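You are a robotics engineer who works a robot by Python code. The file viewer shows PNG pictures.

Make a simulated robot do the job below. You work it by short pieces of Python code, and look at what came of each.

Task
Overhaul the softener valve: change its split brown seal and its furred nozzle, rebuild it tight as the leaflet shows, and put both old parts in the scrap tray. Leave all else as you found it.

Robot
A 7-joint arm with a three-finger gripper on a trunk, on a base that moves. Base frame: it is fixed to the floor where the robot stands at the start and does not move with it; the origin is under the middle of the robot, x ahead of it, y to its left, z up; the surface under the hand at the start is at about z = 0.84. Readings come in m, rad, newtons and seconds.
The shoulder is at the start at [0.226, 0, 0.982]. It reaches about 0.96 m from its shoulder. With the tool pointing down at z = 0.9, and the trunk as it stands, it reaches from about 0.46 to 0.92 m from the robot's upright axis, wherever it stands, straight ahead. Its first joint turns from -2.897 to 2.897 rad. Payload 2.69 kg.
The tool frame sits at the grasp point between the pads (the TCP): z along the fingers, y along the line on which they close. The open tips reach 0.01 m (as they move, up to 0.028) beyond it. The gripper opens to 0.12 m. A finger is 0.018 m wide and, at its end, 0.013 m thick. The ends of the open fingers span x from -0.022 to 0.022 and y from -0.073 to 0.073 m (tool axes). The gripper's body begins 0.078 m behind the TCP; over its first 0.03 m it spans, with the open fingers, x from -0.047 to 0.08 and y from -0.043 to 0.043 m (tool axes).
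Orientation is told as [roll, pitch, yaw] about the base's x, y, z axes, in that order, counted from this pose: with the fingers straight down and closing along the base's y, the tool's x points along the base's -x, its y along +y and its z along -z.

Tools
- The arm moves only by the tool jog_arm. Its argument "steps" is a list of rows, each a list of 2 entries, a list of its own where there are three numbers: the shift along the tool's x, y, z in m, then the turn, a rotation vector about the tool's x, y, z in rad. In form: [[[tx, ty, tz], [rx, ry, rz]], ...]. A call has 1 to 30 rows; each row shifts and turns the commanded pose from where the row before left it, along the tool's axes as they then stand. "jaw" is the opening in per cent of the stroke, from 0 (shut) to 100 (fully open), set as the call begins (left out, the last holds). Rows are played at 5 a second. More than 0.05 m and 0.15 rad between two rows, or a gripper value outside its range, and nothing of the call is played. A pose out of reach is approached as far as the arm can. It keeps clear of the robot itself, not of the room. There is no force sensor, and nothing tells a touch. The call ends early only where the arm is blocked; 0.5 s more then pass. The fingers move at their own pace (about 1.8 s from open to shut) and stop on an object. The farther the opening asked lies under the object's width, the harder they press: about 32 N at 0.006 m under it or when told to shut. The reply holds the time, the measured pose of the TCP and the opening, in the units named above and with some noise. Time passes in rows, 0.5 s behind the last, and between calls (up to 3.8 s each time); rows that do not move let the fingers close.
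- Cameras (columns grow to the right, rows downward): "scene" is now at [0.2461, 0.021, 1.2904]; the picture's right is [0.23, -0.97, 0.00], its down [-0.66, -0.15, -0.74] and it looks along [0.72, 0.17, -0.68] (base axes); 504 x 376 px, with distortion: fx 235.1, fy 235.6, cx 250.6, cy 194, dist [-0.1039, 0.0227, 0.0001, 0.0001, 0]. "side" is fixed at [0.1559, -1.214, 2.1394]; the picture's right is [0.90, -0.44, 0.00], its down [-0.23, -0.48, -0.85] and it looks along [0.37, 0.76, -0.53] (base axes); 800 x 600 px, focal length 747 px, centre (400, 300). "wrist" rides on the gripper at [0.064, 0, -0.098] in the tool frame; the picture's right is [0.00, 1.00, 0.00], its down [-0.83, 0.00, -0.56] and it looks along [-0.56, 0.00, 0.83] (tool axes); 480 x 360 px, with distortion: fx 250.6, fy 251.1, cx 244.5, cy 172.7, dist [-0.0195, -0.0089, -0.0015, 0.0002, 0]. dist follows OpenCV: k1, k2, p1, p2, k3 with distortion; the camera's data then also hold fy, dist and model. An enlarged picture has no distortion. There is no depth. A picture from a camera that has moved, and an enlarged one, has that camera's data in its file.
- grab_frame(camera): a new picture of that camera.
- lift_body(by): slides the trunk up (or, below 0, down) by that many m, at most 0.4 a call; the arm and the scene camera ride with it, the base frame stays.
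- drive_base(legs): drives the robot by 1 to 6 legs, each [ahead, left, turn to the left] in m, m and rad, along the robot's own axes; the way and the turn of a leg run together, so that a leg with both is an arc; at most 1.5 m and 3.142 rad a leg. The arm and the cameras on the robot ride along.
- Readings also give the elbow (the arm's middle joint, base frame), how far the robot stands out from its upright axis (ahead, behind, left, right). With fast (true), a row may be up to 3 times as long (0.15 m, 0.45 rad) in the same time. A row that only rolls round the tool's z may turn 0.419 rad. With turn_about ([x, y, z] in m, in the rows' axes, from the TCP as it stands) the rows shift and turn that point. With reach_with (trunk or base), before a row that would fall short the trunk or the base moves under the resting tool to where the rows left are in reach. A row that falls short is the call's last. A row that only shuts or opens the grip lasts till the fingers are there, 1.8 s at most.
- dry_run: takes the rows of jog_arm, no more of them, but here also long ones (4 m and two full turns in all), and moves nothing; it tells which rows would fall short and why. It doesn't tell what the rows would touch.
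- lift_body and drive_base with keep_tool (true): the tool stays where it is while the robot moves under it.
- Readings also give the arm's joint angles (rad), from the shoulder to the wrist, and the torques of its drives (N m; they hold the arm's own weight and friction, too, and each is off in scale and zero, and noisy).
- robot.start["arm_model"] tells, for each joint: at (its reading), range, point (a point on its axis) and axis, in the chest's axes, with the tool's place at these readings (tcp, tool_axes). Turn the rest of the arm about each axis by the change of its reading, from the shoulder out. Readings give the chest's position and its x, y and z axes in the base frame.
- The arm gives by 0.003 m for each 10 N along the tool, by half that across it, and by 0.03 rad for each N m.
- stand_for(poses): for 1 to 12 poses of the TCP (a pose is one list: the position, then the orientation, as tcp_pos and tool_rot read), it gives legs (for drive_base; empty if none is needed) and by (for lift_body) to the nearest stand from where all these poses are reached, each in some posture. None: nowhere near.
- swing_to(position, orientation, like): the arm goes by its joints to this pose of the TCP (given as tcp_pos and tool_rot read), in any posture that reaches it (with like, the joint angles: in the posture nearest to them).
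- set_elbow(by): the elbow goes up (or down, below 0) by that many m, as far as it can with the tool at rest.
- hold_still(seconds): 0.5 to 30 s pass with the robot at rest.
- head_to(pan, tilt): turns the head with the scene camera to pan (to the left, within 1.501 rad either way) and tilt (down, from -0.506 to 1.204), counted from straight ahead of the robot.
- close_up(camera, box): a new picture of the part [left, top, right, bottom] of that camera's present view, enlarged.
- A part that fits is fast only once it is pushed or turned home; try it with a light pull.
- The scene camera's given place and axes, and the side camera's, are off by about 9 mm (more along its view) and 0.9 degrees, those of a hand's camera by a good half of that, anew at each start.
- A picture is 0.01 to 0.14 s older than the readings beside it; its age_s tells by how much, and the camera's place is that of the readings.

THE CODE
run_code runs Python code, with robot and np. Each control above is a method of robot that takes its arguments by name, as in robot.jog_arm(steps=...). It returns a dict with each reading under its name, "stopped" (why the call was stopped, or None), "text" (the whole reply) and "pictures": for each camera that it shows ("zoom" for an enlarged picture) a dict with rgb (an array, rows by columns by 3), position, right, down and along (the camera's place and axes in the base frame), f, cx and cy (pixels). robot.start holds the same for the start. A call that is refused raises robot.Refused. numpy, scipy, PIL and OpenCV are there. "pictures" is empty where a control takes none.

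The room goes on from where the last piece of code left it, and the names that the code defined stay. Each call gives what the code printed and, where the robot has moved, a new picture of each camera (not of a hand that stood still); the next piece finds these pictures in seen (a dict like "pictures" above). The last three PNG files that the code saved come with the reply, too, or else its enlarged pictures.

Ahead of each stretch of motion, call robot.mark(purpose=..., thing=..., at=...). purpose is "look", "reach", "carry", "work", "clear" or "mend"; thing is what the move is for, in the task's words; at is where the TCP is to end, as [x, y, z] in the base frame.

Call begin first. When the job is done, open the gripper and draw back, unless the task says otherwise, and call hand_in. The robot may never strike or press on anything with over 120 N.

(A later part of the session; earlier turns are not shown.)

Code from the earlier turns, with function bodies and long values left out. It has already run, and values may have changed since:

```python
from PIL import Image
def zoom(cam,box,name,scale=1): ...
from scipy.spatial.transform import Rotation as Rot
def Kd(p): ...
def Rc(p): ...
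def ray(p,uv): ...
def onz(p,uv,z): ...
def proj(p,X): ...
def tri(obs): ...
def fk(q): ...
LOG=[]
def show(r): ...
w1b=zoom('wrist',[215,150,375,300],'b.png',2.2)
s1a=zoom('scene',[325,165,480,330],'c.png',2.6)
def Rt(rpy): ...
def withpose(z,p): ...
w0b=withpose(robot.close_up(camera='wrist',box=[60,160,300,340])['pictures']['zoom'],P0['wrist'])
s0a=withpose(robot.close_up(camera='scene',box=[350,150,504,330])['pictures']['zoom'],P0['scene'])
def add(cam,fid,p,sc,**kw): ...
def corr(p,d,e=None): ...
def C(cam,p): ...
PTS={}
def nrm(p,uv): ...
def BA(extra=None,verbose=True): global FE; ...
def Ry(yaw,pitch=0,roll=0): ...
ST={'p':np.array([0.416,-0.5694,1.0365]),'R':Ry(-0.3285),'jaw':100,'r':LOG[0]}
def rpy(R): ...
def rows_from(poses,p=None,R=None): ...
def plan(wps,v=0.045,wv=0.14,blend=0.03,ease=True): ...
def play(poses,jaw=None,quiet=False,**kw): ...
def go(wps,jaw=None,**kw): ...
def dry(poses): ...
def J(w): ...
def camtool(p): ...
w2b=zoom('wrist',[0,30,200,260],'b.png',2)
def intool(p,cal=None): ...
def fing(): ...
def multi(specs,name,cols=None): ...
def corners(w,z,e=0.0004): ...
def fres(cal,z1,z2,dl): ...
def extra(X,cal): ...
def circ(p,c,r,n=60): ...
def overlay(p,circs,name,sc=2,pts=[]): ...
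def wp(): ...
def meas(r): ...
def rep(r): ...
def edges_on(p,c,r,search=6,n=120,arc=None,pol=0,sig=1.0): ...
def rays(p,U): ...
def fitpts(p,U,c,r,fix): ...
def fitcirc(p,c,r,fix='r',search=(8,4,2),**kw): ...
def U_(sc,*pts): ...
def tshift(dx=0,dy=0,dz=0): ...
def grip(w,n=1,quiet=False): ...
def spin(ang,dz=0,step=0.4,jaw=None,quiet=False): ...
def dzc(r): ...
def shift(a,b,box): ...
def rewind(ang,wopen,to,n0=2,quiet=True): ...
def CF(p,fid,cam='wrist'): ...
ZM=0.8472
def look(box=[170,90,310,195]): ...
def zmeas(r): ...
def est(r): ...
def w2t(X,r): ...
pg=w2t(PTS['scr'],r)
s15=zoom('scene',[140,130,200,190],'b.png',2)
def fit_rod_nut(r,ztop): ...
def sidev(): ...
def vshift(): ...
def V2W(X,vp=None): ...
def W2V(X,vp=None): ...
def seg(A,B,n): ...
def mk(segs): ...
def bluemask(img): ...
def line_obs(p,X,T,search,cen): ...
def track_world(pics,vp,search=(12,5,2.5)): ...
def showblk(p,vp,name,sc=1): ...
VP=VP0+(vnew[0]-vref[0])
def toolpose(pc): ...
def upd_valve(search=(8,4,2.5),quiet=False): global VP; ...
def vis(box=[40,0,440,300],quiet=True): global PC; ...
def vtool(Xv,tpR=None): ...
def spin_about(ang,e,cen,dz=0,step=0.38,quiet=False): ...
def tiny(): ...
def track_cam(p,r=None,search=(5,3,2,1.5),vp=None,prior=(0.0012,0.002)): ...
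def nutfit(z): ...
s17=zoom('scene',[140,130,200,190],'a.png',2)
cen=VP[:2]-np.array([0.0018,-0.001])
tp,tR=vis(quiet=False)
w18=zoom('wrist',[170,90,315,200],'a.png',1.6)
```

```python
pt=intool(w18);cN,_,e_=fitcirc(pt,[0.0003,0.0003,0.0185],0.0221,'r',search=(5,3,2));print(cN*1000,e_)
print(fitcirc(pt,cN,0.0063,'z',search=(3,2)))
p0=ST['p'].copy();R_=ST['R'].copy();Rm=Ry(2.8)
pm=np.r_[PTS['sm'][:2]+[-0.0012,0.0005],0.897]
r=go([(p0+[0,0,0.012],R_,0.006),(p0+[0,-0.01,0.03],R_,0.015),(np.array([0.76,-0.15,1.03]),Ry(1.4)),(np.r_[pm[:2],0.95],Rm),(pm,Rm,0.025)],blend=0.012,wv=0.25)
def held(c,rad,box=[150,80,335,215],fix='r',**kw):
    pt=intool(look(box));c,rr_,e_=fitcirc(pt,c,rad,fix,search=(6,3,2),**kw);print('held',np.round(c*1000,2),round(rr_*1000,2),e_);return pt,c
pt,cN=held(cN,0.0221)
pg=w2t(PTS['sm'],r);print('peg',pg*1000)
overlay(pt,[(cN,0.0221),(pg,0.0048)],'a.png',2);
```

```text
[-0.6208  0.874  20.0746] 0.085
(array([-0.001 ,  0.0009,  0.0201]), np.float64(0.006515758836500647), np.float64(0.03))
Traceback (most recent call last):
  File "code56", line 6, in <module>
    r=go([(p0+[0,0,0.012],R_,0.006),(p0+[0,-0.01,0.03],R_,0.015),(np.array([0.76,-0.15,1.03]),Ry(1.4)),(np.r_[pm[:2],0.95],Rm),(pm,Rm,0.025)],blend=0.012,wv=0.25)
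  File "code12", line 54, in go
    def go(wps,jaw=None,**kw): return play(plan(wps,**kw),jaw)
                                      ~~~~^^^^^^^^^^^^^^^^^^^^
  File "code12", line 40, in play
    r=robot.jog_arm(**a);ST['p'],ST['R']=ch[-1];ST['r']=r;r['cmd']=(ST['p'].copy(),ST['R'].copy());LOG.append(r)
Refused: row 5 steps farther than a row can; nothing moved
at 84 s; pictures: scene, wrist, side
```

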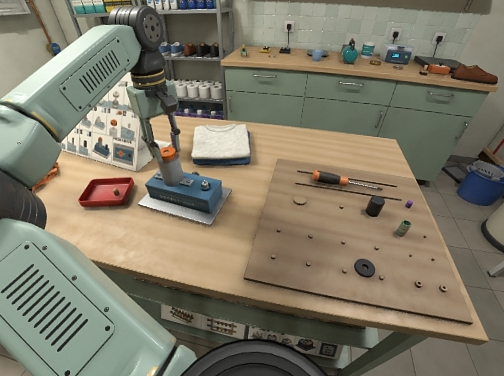

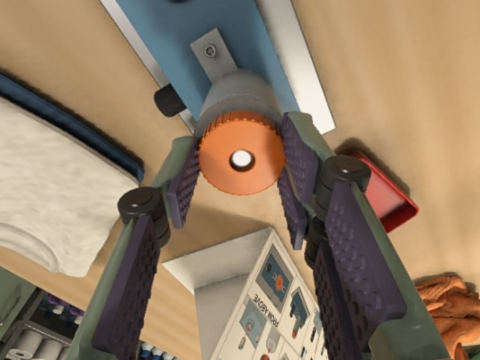

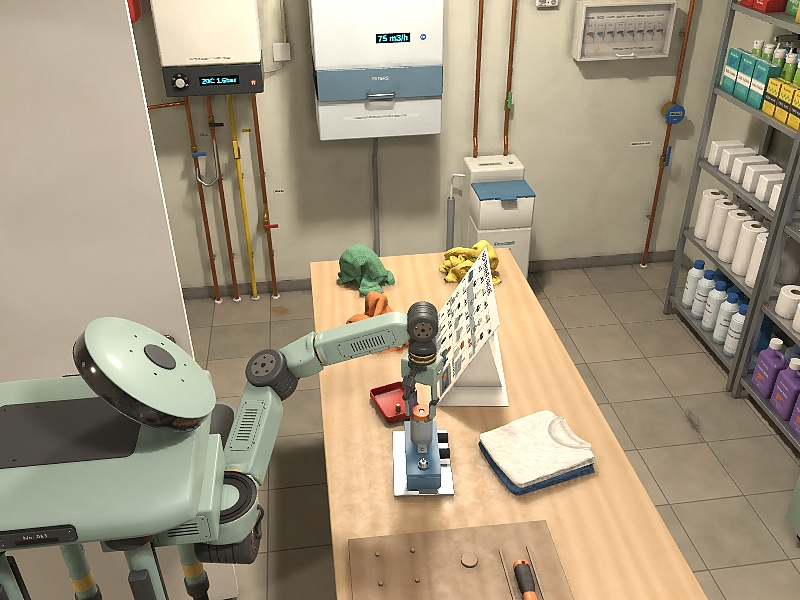

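```python
r=go([(p0+[0,0,0.012],R_,0.006),(p0+[0,-0.01,0.03],Ry(0.7),0.015),(np.array([0.76,-0.15,1.03]),Ry(1.35)),(np.r_[pm[:2],0.95],Ry(2.6)),(pm,Rm,0.025)],blend=0.012,wv=0.145)
def held(c,rad,box=[150,80,335,215],fix='r',**kw):
    pt=intool(look(box));c,rr_,e_=fitcirc(pt,c,rad,fix,search=(6,3,2),**kw);print('held',np.round(c*1000,2),round(rr_*1000,2),e_);return pt,c
pt,cN=held(cN,0.0221)
pg=w2t(PTS['sm'],r);print('peg',pg*1000)
overlay(pt,[(cN,0.0221),(pg,0.0048)],'a.png',2);
```

```text
t 87.9 cmd [ 0.6918 -0.4417  0.897 ] rpy [0.  0.  2.8] w 0.0424 | tcp-cmd [-0.5 -0.2 -0.3] [ 2.  0. -5.] cam-cmd [1.  0.4 1.2] [ 3. -0. -7.]
   q [-0.644  1.908  1.461  1.731  1.22   1.621 -1.096] tau [-0.78 17.93 -9.   -3.01 -0.32 -0.23  0.01]
held [-1.58  0.75 21.23] 22.1 0.08
peg [ 1.1686  0.3241 43.4773]
at 88 s; pictures: scene, wrist, side, a.png
```

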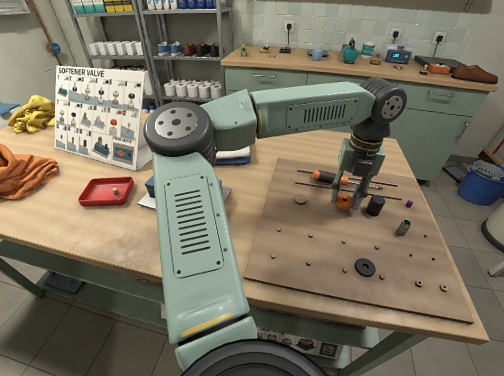

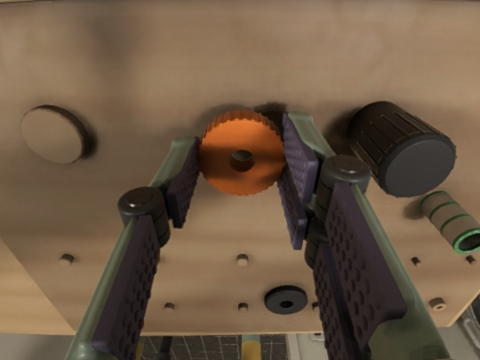

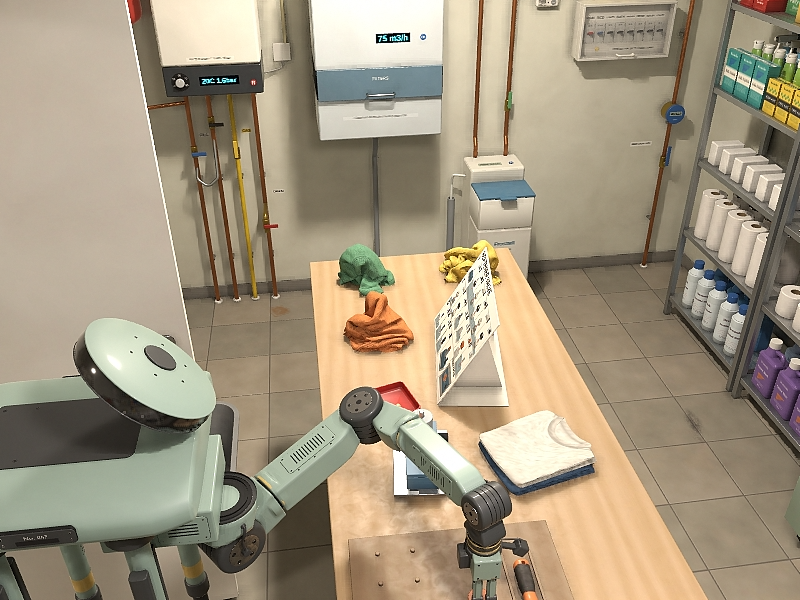

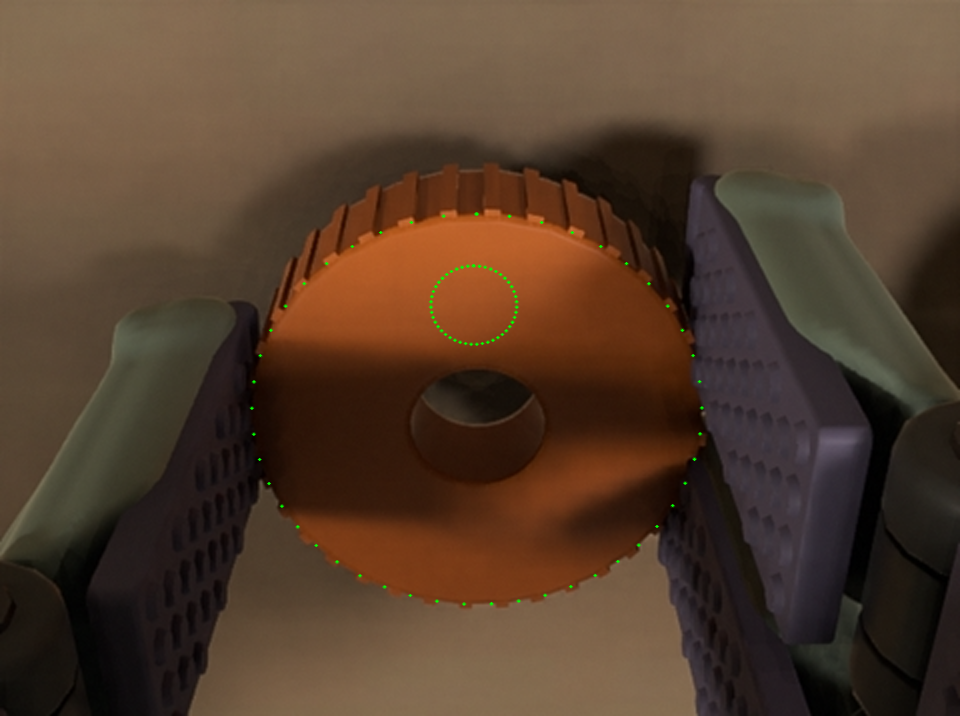

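```python
p1=tshift(0.0016,-0.0005)
r=go([(np.r_[p1[:2],0.889],Rm),(np.r_[p1[:2],0.8778],Rm)],v=0.006,blend=0.002)
pt,c2=held(cN,0.0221)
assert dzc(r)<0.003
NUTSET=(ST['p'].copy(),ST['R'].copy())
# screwdriver geometry from earlier pictures
pw0=CF(w0b,'w0');ps0=CF(s0a,'s0','scene');pw2=CF(w2b,'w2')
print('butt',tri([(pw0,U_(2.2,(669,510))[0]),(ps0,U_(2.2,(690,195))[0])]))
print('collar',tri([(pw0,U_(2.2,(413,452))[0]),(ps0,U_(2.2,(886,256))[0]),(CF(w1b,'w1'),U_(2.2,(818,643))[0]),(CF(s1a,'s1','scene'),U_(2.6,(298,104))[0])]))
print('tip',PTS['tip'])
for n,uv in dict(railN_L=(802,458),railF_L=(756,540)).items(): print(n,onz(pw0,U_(2.2,uv)[0],0.849))
pw1=CF(w1b,'w1')
for n,uv in dict(railN_R_base=(370,553),railN_R_top=(370,565),railN_R_topfar=(370,574),railF_R_base=(359,665)).items(): print(n,onz(pw1,U_(2.2,uv)[0],0.8472),onz(pw1,U_(2.2,uv)[0],0.852))
dd=zoom('side',[470,530,580,600],'a.png',1.3)
```

```text
t 89.2 cmd [ 0.6935 -0.4418  0.8778] rpy [0.  0.  2.8] w 0.0424 | tcp-cmd [-0.5  0.8  3.3] [-2. -2. -6.] cam-cmd [ 0.8 -0.8  3.9] [-0.  0. -8.]
   q [-0.644  1.873  1.475  1.745  1.257  1.607 -1.101] tau [ 0.07 14.54 -5.68 -1.48 -0.39 -0.43 -0.08]
held [-1.51  0.73 21.05] 22.1 0.099
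Traceback (most recent call last):
  File "code58", line 5, in <module>
    assert dzc(r)<0.003
           ^^^^^^^^^^^^
AssertionError
at 89 s; pictures: scene, wrist, side, 225_zoom.png
```

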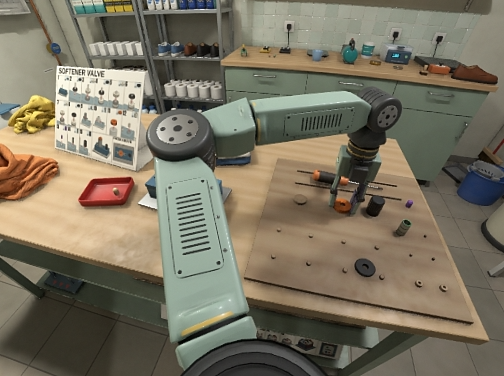

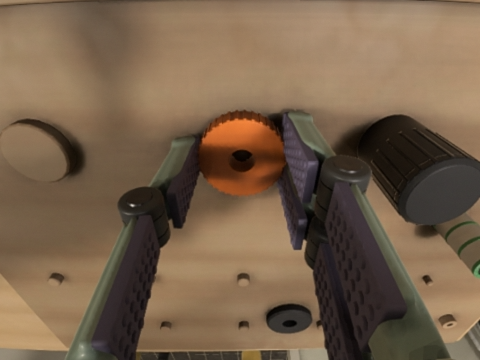

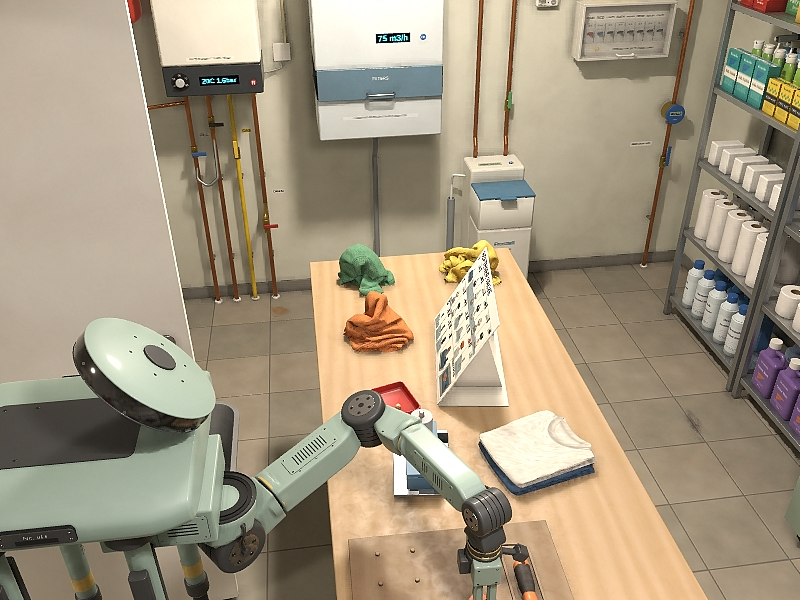

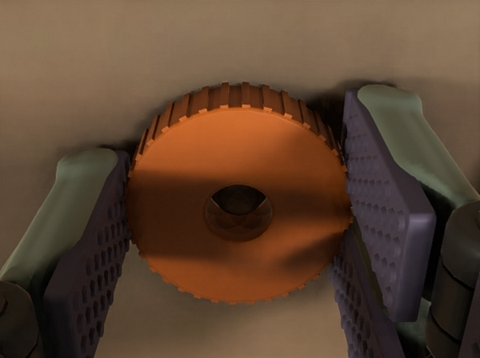

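```python
NUTSET=(ST['p']+[0,0,0.0035],ST['R'].copy())
pw0=CF(w0b,'w0');ps0=CF(s0a,'s0','scene');pw2=CF(w2b,'w2')
print('butt',tri([(pw0,U_(2.2,(669,510))[0]),(ps0,U_(2.2,(690,195))[0])]))
print('collar',tri([(pw0,U_(2.2,(413,452))[0]),(ps0,U_(2.2,(886,256))[0]),(CF(w1b,'w1'),U_(2.2,(818,643))[0]),(CF(s1a,'s1','scene'),U_(2.6,(298,104))[0])]))
print('tip',PTS['tip'])
for n,uv in dict(railN_L=(802,458),railF_L=(756,540)).items(): print(n,onz(pw0,U_(2.2,uv)[0],0.849))
pw1=CF(w1b,'w1')
for n,uv in dict(railN_R_base=(370,553),railN_R_top=(370,565),railN_R_topfar=(370,574),railF_R_base=(359,665)).items(): print(n,onz(pw1,U_(2.2,uv)[0],0.8472),onz(pw1,U_(2.2,uv)[0],0.852))
dd=zoom('scene',[315,175,390,225],'a.png',1.8)
```

```text
butt (array([ 0.811 , -0.3966,  0.8658]), [0.001, 0.001])
collar (array([ 0.777 , -0.4938,  0.8632]), [0.0011, 0.0009, 0.0011, 0.0007])
tip [ 0.7459 -0.5906  0.8545]
railN_L [ 0.8029 -0.3432  0.849 ]
railF_L [ 0.8602 -0.3638  0.849 ]
railN_R_base [ 0.703  -0.6255  0.8472] [ 0.697  -0.6242  0.852 ]
railN_R_top [ 0.7088 -0.6272  0.8472] [ 0.7027 -0.6258  0.852 ]
railN_R_topfar [ 0.7132 -0.6285  0.8472] [ 0.7071 -0.6271  0.852 ]
railF_R_base [ 0.7599 -0.646   0.8472] [ 0.753  -0.6443  0.852 ]
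at 89 s; pictures: a.png
```

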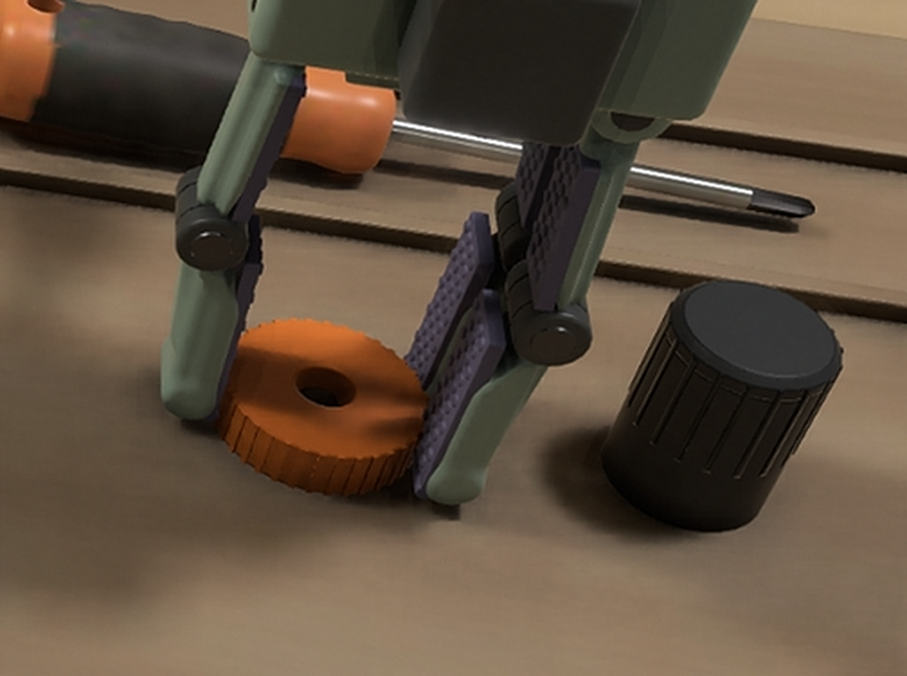

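```python
robot.mark(purpose='clear',thing='orange nut',at=[0.6935,-0.4418,0.93])
r=play([(ST['p']+[0,0,0.003],ST['R'])]*2,jaw=J(0.054),quiet=True)
YD=4.389
tgt=np.array([0.798,-0.4345,0.945])
robot.mark(purpose='reach',thing='screwdriver',at=[0.798,-0.4345,0.881])
ps=plan([(np.r_[ST['p'][:2],0.925],Ry(2.85),0.02),(np.array([0.74,-0.44,0.96]),Ry(3.6)),(tgt,Ry(YD))],wv=0.145);dry(ps)
r=play(ps)
w20=zoom('wrist',[120,0,360,300],'a.png',2.4)
s20=zoom('scene',[290,155,400,215],'b.png',2.2)
```

```text
every row is in reach
t 93.2 cmd [ 0.798  -0.4345  0.945 ] rpy [ 0.     0.    -1.894] w 0.0537 | tcp-cmd [ 1.3 -0.8 -1.3] [-6.  2.  3.] cam-cmd [ 2.3 -0.7 -0.2] [-2.  1.  2.]
   q [-0.529  1.998  1.593  1.285  1.15   1.667 -2.349] tau [ 0.23 21.98 -7.9  -2.98 -0.13 -0.16 -0.08]
at 93 s; pictures: scene, wrist, side, a.png, b.png
```

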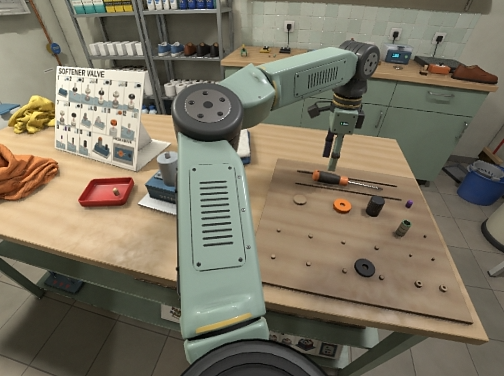

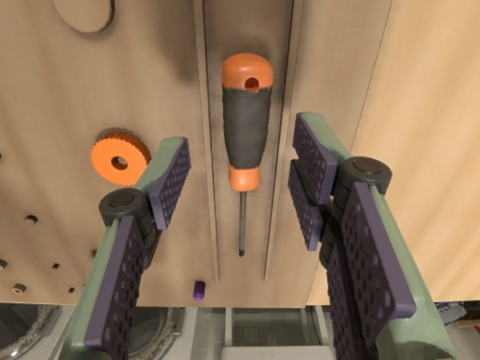

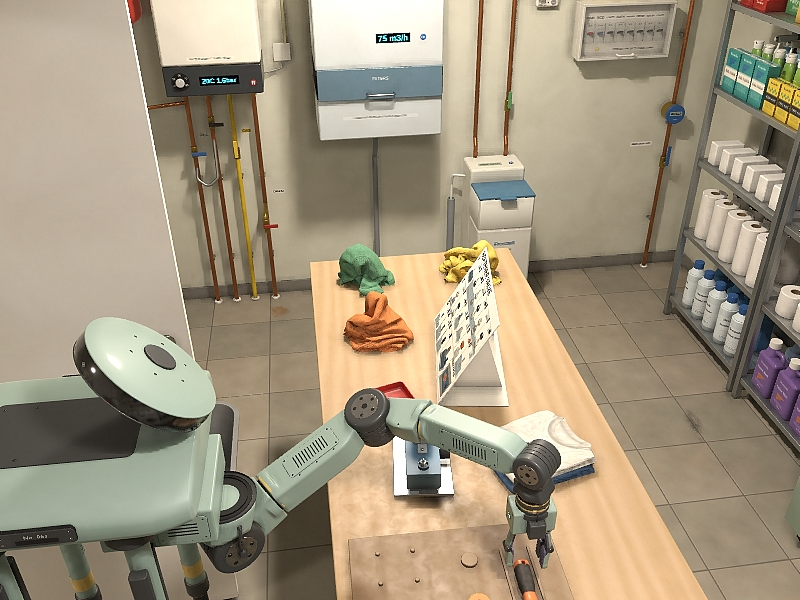

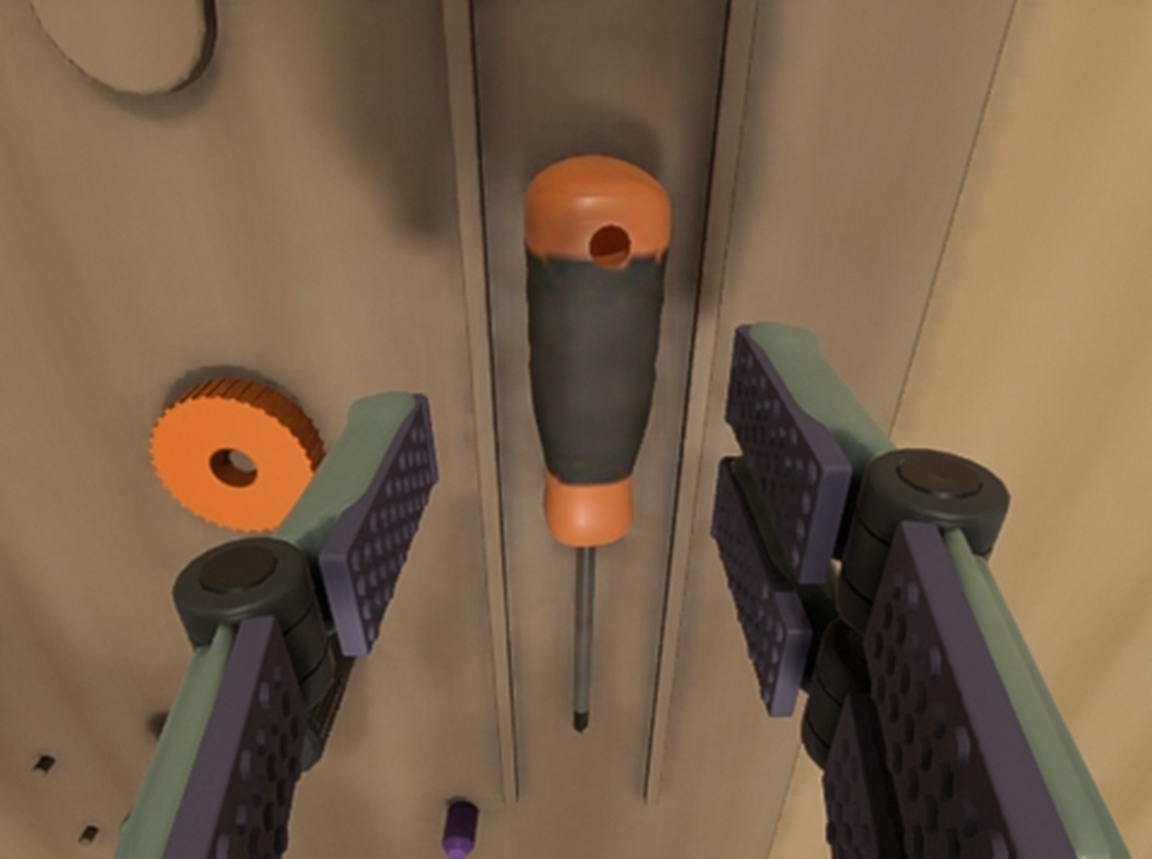

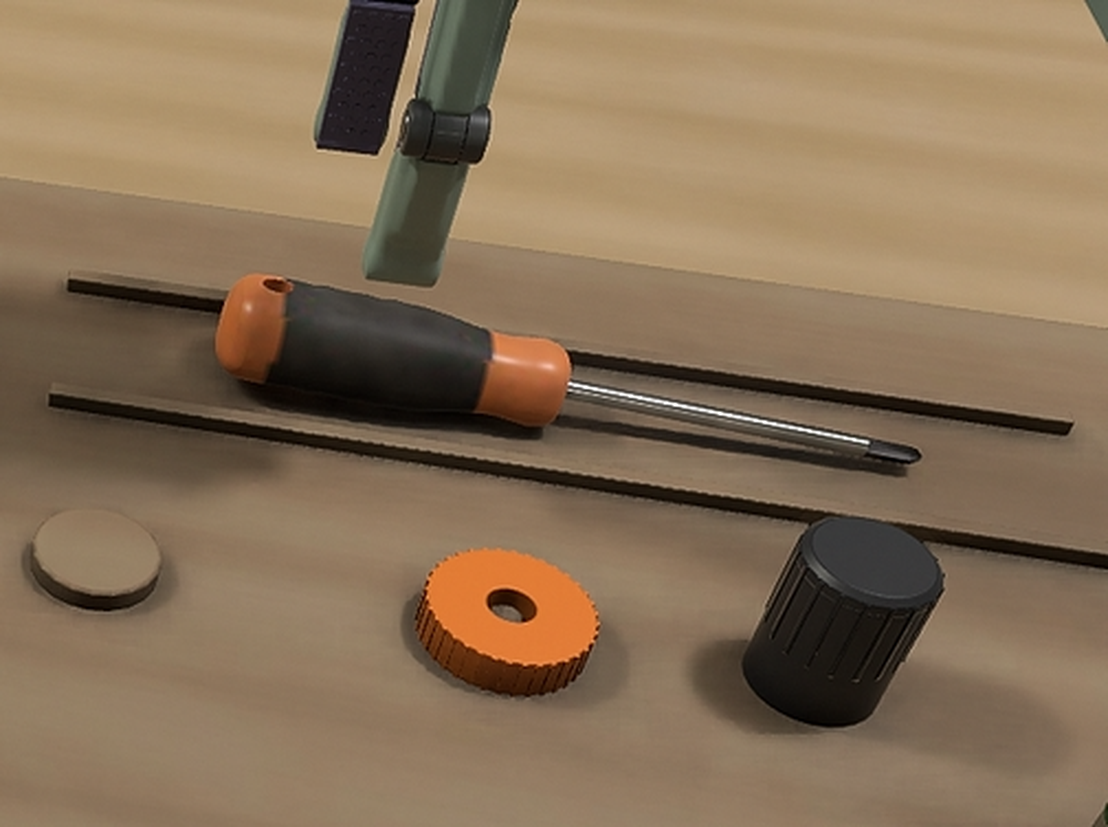

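```python
add('wrist','w20',w20,2.4,tip=(580,733),noz=(458,853),nut=(233,467))
add('scene','s20',s20,2.2,tip=(921,456),big=(96,552),nut=(511,604))
BA(extra,verbose=0);print(PTS['tip'],PTS['nut'],FE['w20']*1000)
pw=CF(w20,'w20');psn=CF(s20,'s20','scene')
cen=[]
for y,a,b in[(210,526,671),(255,527,666),(300,527,662),(340,529,659),(380,531,656),(440,539,644),(480,546,632),(515,544,633),(600,576,594),(700,574,590)]:
    z=np.interp(y,[210,540,730],[0.8655,0.8615,0.855])
    A=onz(pw,U_(2.4,(a,y))[0],z);B=onz(pw,U_(2.4,(b,y))[0],z);print(y,(A+B)/2,'w',round(np.linalg.norm(A-B)*1000,1),'from tip',round(np.linalg.norm((A+B)/2-PTS['tip'])*1000,1));cen.append((A+B)/2)
cen=np.array(cen)
for (a,b) in [((258,275),(245,381)),((340,291),(322,397)),((420,307),(402,411)),((545,338),(530,424))]:
    o,v1_=ray(psn,U_(2.2,a)[0]);o,v2_=ray(psn,U_(2.2,b)[0]);v=(v1_+v2_)/2
    d=(cen[0]-cen[-1])[:2];d/=np.linalg.norm(d);n=np.array([d[1],-d[0],0]);t=((cen[0]-o)@n)/(v@n);X=o+v*t
    print(X,'dia',np.linalg.norm(v1_-v2_)*t*1000,'from tip',np.linalg.norm(X-PTS['tip'])*1000)
print(d,np.arctan2(d[1],d[0])+np.pi)
for n,uv in dict(railN_farTop=(495,400),railN_farTop2=(514,780),railN_nearTop=(480,400)).items(): print(n,onz(pw,U_(2.4,uv)[0],0.8512))
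tiny()
```

```text
[ 0.7463 -0.591   0.8543] [ 0.6927 -0.4422  0.8607] [-0.7551  0.2533  0.1481  0.0475  1.1826 -1.7775]
210 [ 0.8128 -0.4082  0.8655] w 32.6 from tip 194.8
255 [ 0.8093 -0.4176  0.865 ] w 32.4 from tip 184.8
300 [ 0.8055 -0.4277  0.8644] w 32.7 from tip 173.9
340 [ 0.8021 -0.4375  0.8639] w 32.6 from tip 163.6
380 [ 0.7986 -0.448   0.8634] w 32.5 from tip 152.5
440 [ 0.7924 -0.4651  0.8627] w 28.9 from tip 134.4
480 [ 0.7876 -0.4774  0.8622] w 24.6 from tip 121.1
515 [ 0.7835 -0.4892  0.8618] w 26.3 from tip 108.6
600 [ 0.7713 -0.5225  0.8594] w 5.9 from tip 73.1
700 [ 0.7536 -0.5716  0.856 ] w 5.9 from tip 20.8
[ 0.8129 -0.408   0.8641] dia 32.52375647826924 from tip 194.98746291395366
[ 0.8047 -0.4306  0.8626] dia 32.55494738017183 from tip 170.8792178283141
[ 0.7965 -0.4531  0.8614] dia 31.79896477014435 from tip 146.9605296642703
[ 0.7839 -0.488   0.8603] dia 26.081432601815944 from tip 109.83410563226161
[0.3404 0.9403] 4.365090494787179
railN_farTop [ 0.7686 -0.4502  0.8512]
railN_farTop2 [ 0.709  -0.6148  0.8512]
railN_nearTop [ 0.7646 -0.4489  0.8512]
at 93 s; pictures: z.png
```

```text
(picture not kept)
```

```python
YD=4.365;RD=Ry(YD)
DRVPICK=np.array([0.8045,-0.4292,0.8803])
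r=go([(DRVPICK+[0,0,0.025],RD,0.025),(DRVPICK,RD,0.012)],jaw=J(0.043))
r=grip(0.030,1)
def driver_view(name,box=[150,130,340,360],sc=2): return zoom('wrist',box,name,sc)
robot.mark(purpose='carry',thing='screwdriver',at=[0.83,-0.45,1.01])
r=robot.lift_body(by=0.05);ST['p']=ST['p']+[0,0,0.05];LOG.append(r);print(r['text']);rep(r)
w21=zoom('wrist',[120,60,360,360],'a.png',2.2)
s21=zoom('scene',[280,140,400,230],'b.png',2)
```

```text
t 94.5 cmd [ 0.8045 -0.4292  0.8803] rpy [ 0.     0.    -1.918] w 0.0425 | tcp-cmd [ 1.6 -1.1  3.9] [-3. -1.  0.] cam-cmd [ 1.2 -0.6  4. ] [-4. -1. -1.]
   q [-0.555  1.925  1.646  1.356  1.21   1.574 -2.34 ] tau [ 0.23 18.25 -6.12 -2.63 -0.33 -0.08 -0.01]
t 95.5 cmd [ 0.8045 -0.4292  0.8803] rpy [ 0.     0.    -1.918] w 0.0336 | tcp-cmd [ 1.5 -1.2  3.5] [-1. -7. -1.] cam-cmd [1.1 0.3 3.7] [-2. -3. -2.]
   q [-0.557  1.927  1.646  1.363  1.213  1.571 -2.344] tau [ 0.05 18.23 -6.55 -2.73 -0.25 -0.32  0.01]
time_s: 96.7
tcp_pos: [0.8059, -0.4294, 0.9299]
tool_rot: [0.005, 0.002, -1.918]
gripper_width: 0.0336
joint angles: [-0.557, 1.92, 1.642, 1.363, 1.218, 1.574, -2.346]
joint torques: [-0.58, 22.9, -9.01, -3.49, -0.35, -0.06, 0.03]
elbow: [0.617, -0.1219, 1.1488]
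trunk travel left (down, up): [-0.609, 0.004]
robot x, y, heading: [0.0685, -0.0897, -0.327]
stands out: [0.86, 0.306, 0.306, 0.306]
chest position: [0.1868, -0.1304, 1.0309]
chest axes: [[0.9467, -0.322, -0.0004], [0.322, 0.9467, 0.0], [0.0004, -0.0001, 1.0]]
head pan, tilt: [0.229, 0.745]
t 96.7 cmd [ 0.8045 -0.4292  0.9303] rpy [ 0.     0.    -1.918] w 0.0336 | tcp-cmd [ 1.4 -0.2 -0.4] [ 0. -5.  0.] cam-cmd [ 0.3  0.  -1.2] [ 0. -3. -1.]
   q [-0.557  1.92   1.642  1.363  1.218  1.574 -2.346] tau [-0.58 22.9  -9.01 -3.49 -0.35 -0.06  0.03]
at 97 s; pictures: scene, wrist, side, a.png, b.png
```

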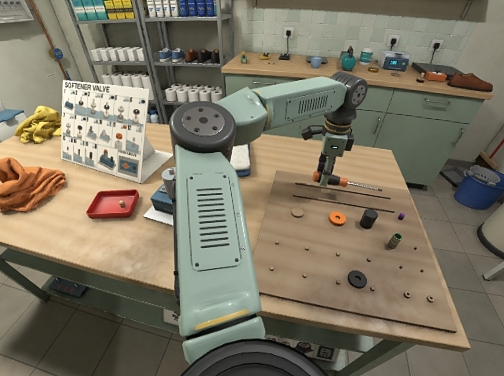

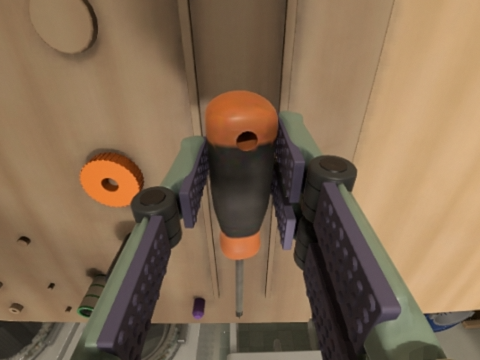

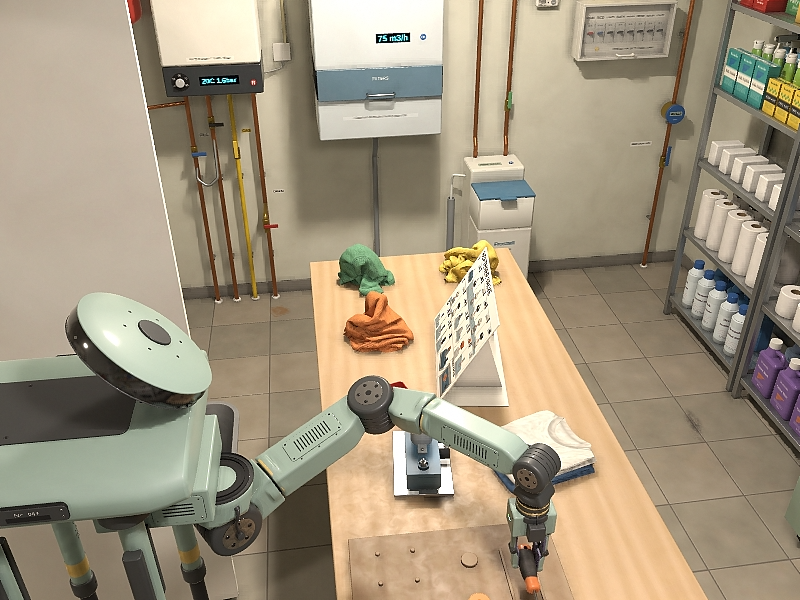

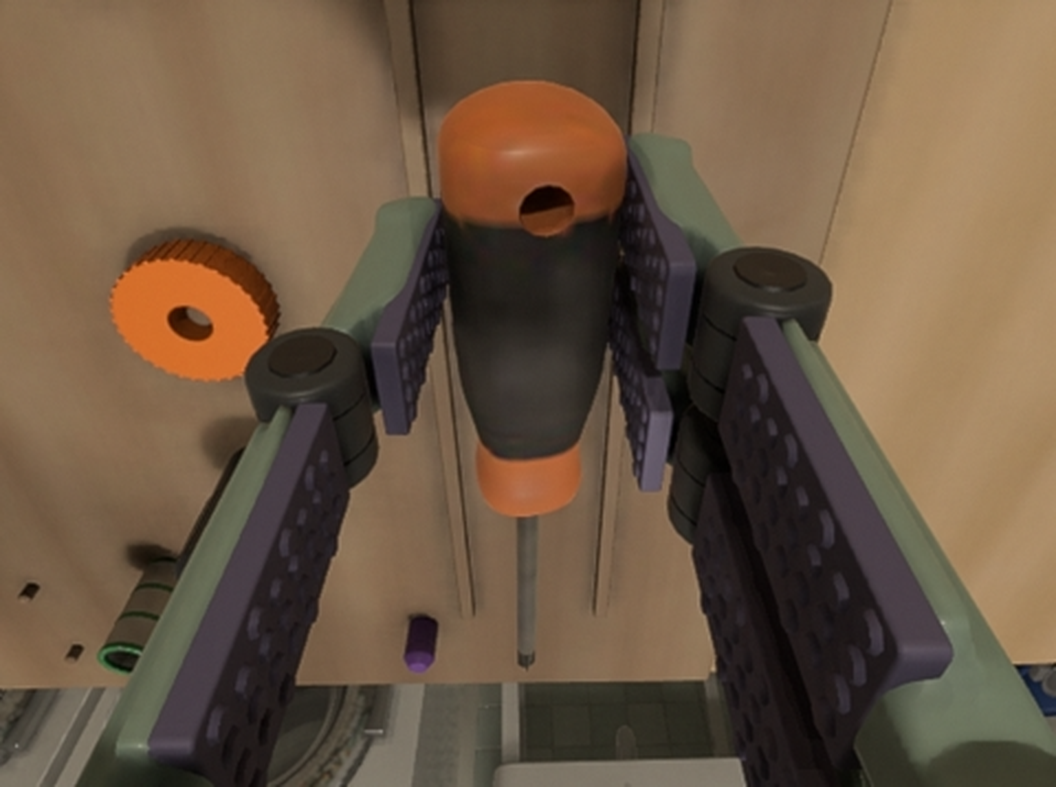

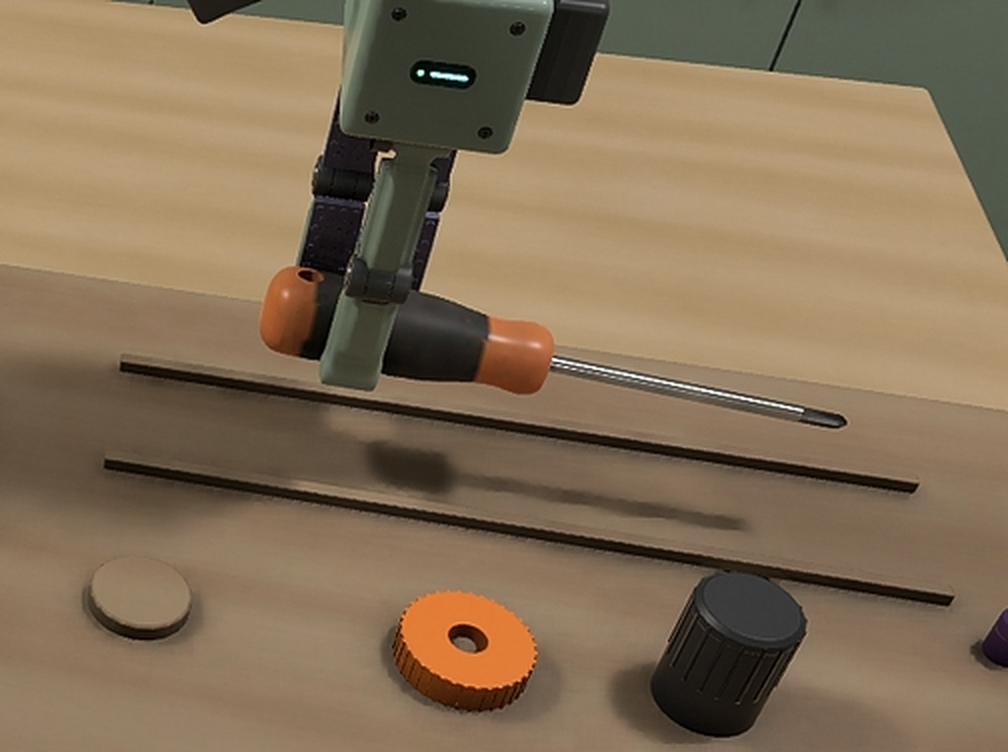

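```python
add('wrist','w21',w21,2.2,nut=(190,323),noz=(418,664))
add('scene','s21',s21,2,nut=(467,637),big=(139,589))
BA(extra,verbose=0)
pw=CF(w21,'w21');psn=CF(s21,'s21','scene');tp,tR=toolpose(pw)
X,e=tri([(pw,U_(2.2,(527,669))[0]),(psn,U_(2,(847,422))[0])]);TIP=tR.T@(X-tp);print('tip in tool',TIP*1000,e)
def onplane_tool(p,uv,tp,tR,axis,val):
    o,v=ray(p,uv);o=tR.T@(o-tp);v=tR.T@v;return o+v*(val-o[axis])/v[axis]
for uv in[(552,364),(262,310)]: print('axis pt',onplane_tool(psn,U_(2,uv)[0],tp,tR,1,0)*1000)
for y in(-0.024,-0.027,-0.030): print('finger bottom',onplane_tool(psn,U_(2,(348,389))[0],tp,tR,1,y)*1000)
rN=[r_ for r_ in LOG if abs(r_['time_s']-89.2)<0.06][0];tpN,tRN=est(rN)
for x in(-0.009,-0.004): print('nut time finger',onplane_tool(C('scene',dd),U_(1.8,(190,418))[0],tpN,tRN,0,x)*1000,onplane_tool(C('scene',dd),U_(1.8,(452,504))[0],tpN,tRN,0,x-0.013)*1000)
print('nut top',PTS['nut'])
zz=zoom('side',[500,535,560,600],'a.png',1.3)
```

```text
tip in tool [-172.6792   -2.2775   29.7924] [0.0004, 0.0004]
axis pt [-72.0014   0.      26.2235]
axis pt [31.9268  0.     21.6502]
finger bottom [ -1.9256 -24.      32.9986]
finger bottom [ -1.4822 -27.      30.5981]
finger bottom [ -1.0388 -30.      28.1976]
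nut time finger [ -9.     -26.2591  30.0365] [-22.      29.5111  30.168 ]
nut time finger [ -4.     -25.1601  34.6966] [-17.      31.2604  34.964 ]
nut top [ 0.6923 -0.4421  0.8606]
at 97 s; pictures: a.png
```

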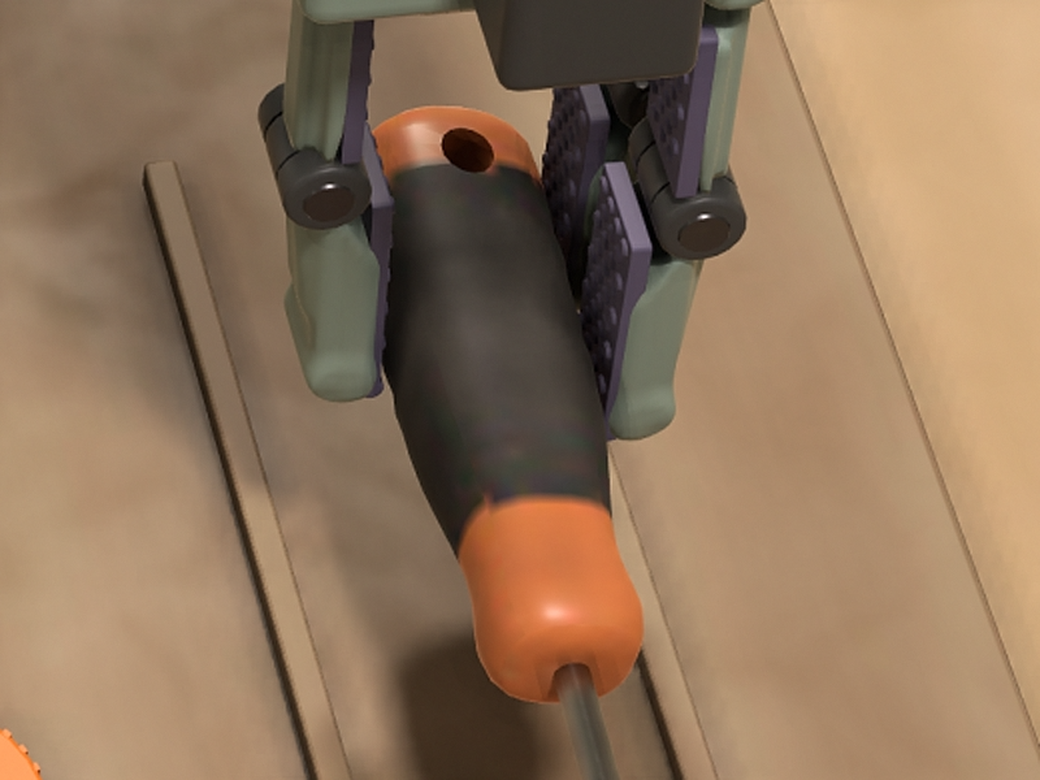

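```python
REACH=0.0315
G=np.array([0,0,0.022]);L=0.173
uM=np.array([0.3404,0.9403,0]);fM=np.array([0.9403,-0.3404,0]);Z=np.array([0,0,1.])
YF=np.arctan2(fM[1],fM[0])+np.pi
def Rp(yaw,phi): return Ry(yaw)@Rot.from_rotvec([0,phi,0]).as_matrix()
A=np.array([0.7686,-0.4502,ZM])+uM*0.02
def via_point(e,wps,**kw):
    """path of the tool point e through (pos,R[,v]); returns TCP poses with rows kept legal"""
    sv=ST['p'].copy();ST['p']=sv+ST['R']@e
    try: ps=plan(wps,**kw)
    finally: ST['p']=sv
    return [(p-R@e,R) for p,R in ps]
def maxrow(ps):
    rw=np.array(rows_from(ps));return np.linalg.norm(rw[:,0],axis=1).max().round(3),np.linalg.norm(rw[:,1],axis=1).max().round(3),len(ps)
ps=via_point(TIP,[(np.array([0.728,-0.56,0.935]),Rp(4.1,0.12)),(np.array([0.73,-0.47,0.915]),Rp(3.25,0.7)),(A+fM*0.009+Z*0.03,Rp(YF+0.03,1.18)),(A+fM*0.009+Z*0.012,Rp(YF,1.21),0.012)],wv=0.135)
print(maxrow(ps));print(np.array([p for p,R in ps]))
def pivot_poses(t0,t1,n,A_,phi0=1.21,b0=np.radians(72)):
    out=[]
    for t in np.linspace(t0,t1,n+1)[1:]:
        R=Rp(YF,phi0*(1-t));b=b0+(np.pi/2-b0)*t
        out.append((A_+L*(np.cos(b)*fM+np.sin(b)*Z)-R@G,R))
    return out
allp=ps+pivot_poses(0,1,11,A);print(len(allp));dry(allp[::2]+[allp[-1]]);tiny()
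```

```text
(np.float64(0.027), np.float64(0.134), 17)
[[ 0.8102 -0.4269  0.943 ]
 [ 0.8207 -0.4241  0.968 ]
 [ 0.8314 -0.4231  0.9851]
 [ 0.84   -0.4264  0.9978]
 [ 0.8472 -0.4301  1.0077]
 [ 0.8519 -0.4348  1.017 ]
 [ 0.854  -0.4404  1.0259]
 [ 0.8535 -0.4464  1.0341]
 [ 0.8514 -0.4535  1.0409]
 [ 0.8485 -0.4617  1.0459]
 [ 0.8428 -0.4618  1.0504]
 [ 0.8374 -0.4598  1.0528]
 [ 0.8324 -0.4576  1.053 ]
 [ 0.8263 -0.4539  1.0515]
 [ 0.818  -0.4495  1.0472]
 [ 0.816  -0.4481  1.0369]
 [ 0.8142 -0.4479  1.0313]]
28
every row is in reach
at 97 s; pictures: scene, wrist, side, z.png
```

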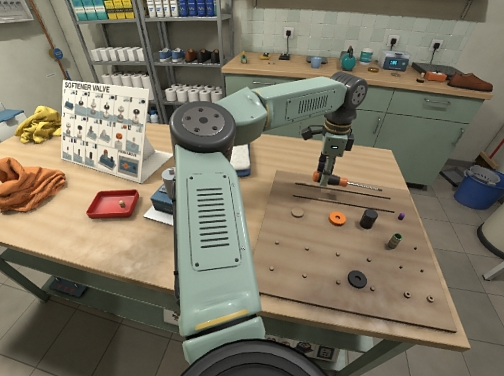

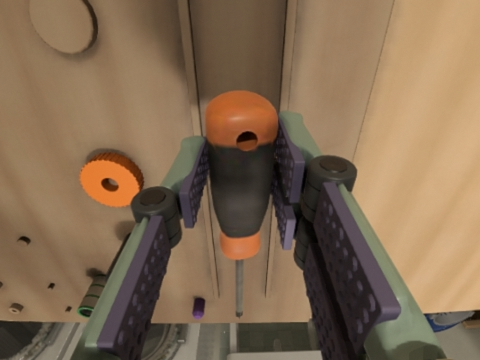

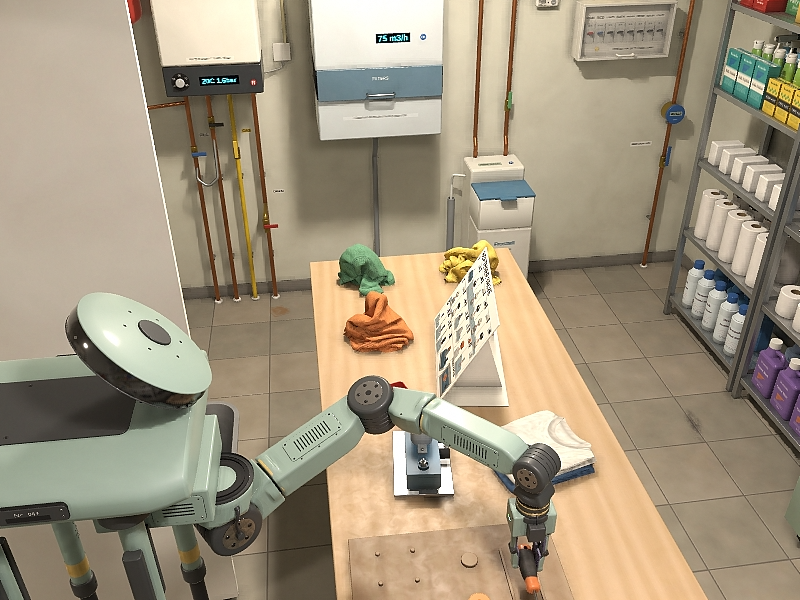

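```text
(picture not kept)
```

```python
robot.mark(purpose='carry',thing='screwdriver (stand it on its tip)',at=ps[-1][0].tolist())
r=play(ps)
def boxat(cam,X,hw,hh=None):
    p=C(cam,robot.grab_frame(camera=cam)['pictures'][cam]);u=proj(p,np.array(X))[0];H,W=p['rgb'].shape[:2];hh=hh or hw*0.75
    x0=float(np.clip(u[0]-hw,0,W-2*hw));y0=float(np.clip(u[1]-hh,0,H-2*hh));return [x0,y0,x0+2*hw,y0+2*hh]
w22=zoom('wrist',boxat('wrist',A,50),'a.png',2)
s22=zoom('scene',boxat('scene',A+Z*0.01,42),'b.png',2)
```

```text
t 100.7 cmd [ 0.8142 -0.4479  1.0313] rpy [0.    1.21  2.794] w 0.0336 | tcp-cmd [ 0.1 -0.7 -0.1] [ 0.  4. -5.] cam-cmd [ 0.3 -1.5  0.6] [ 1.  5. -1.]
   q [-0.874  1.831  1.47   2.173  2.51   1.278 -1.529] tau [-0.37 15.7  -9.69 -3.11  1.28 -0.3  -0.05]
at 101 s; pictures: scene, wrist, side, a.png, b.png
```

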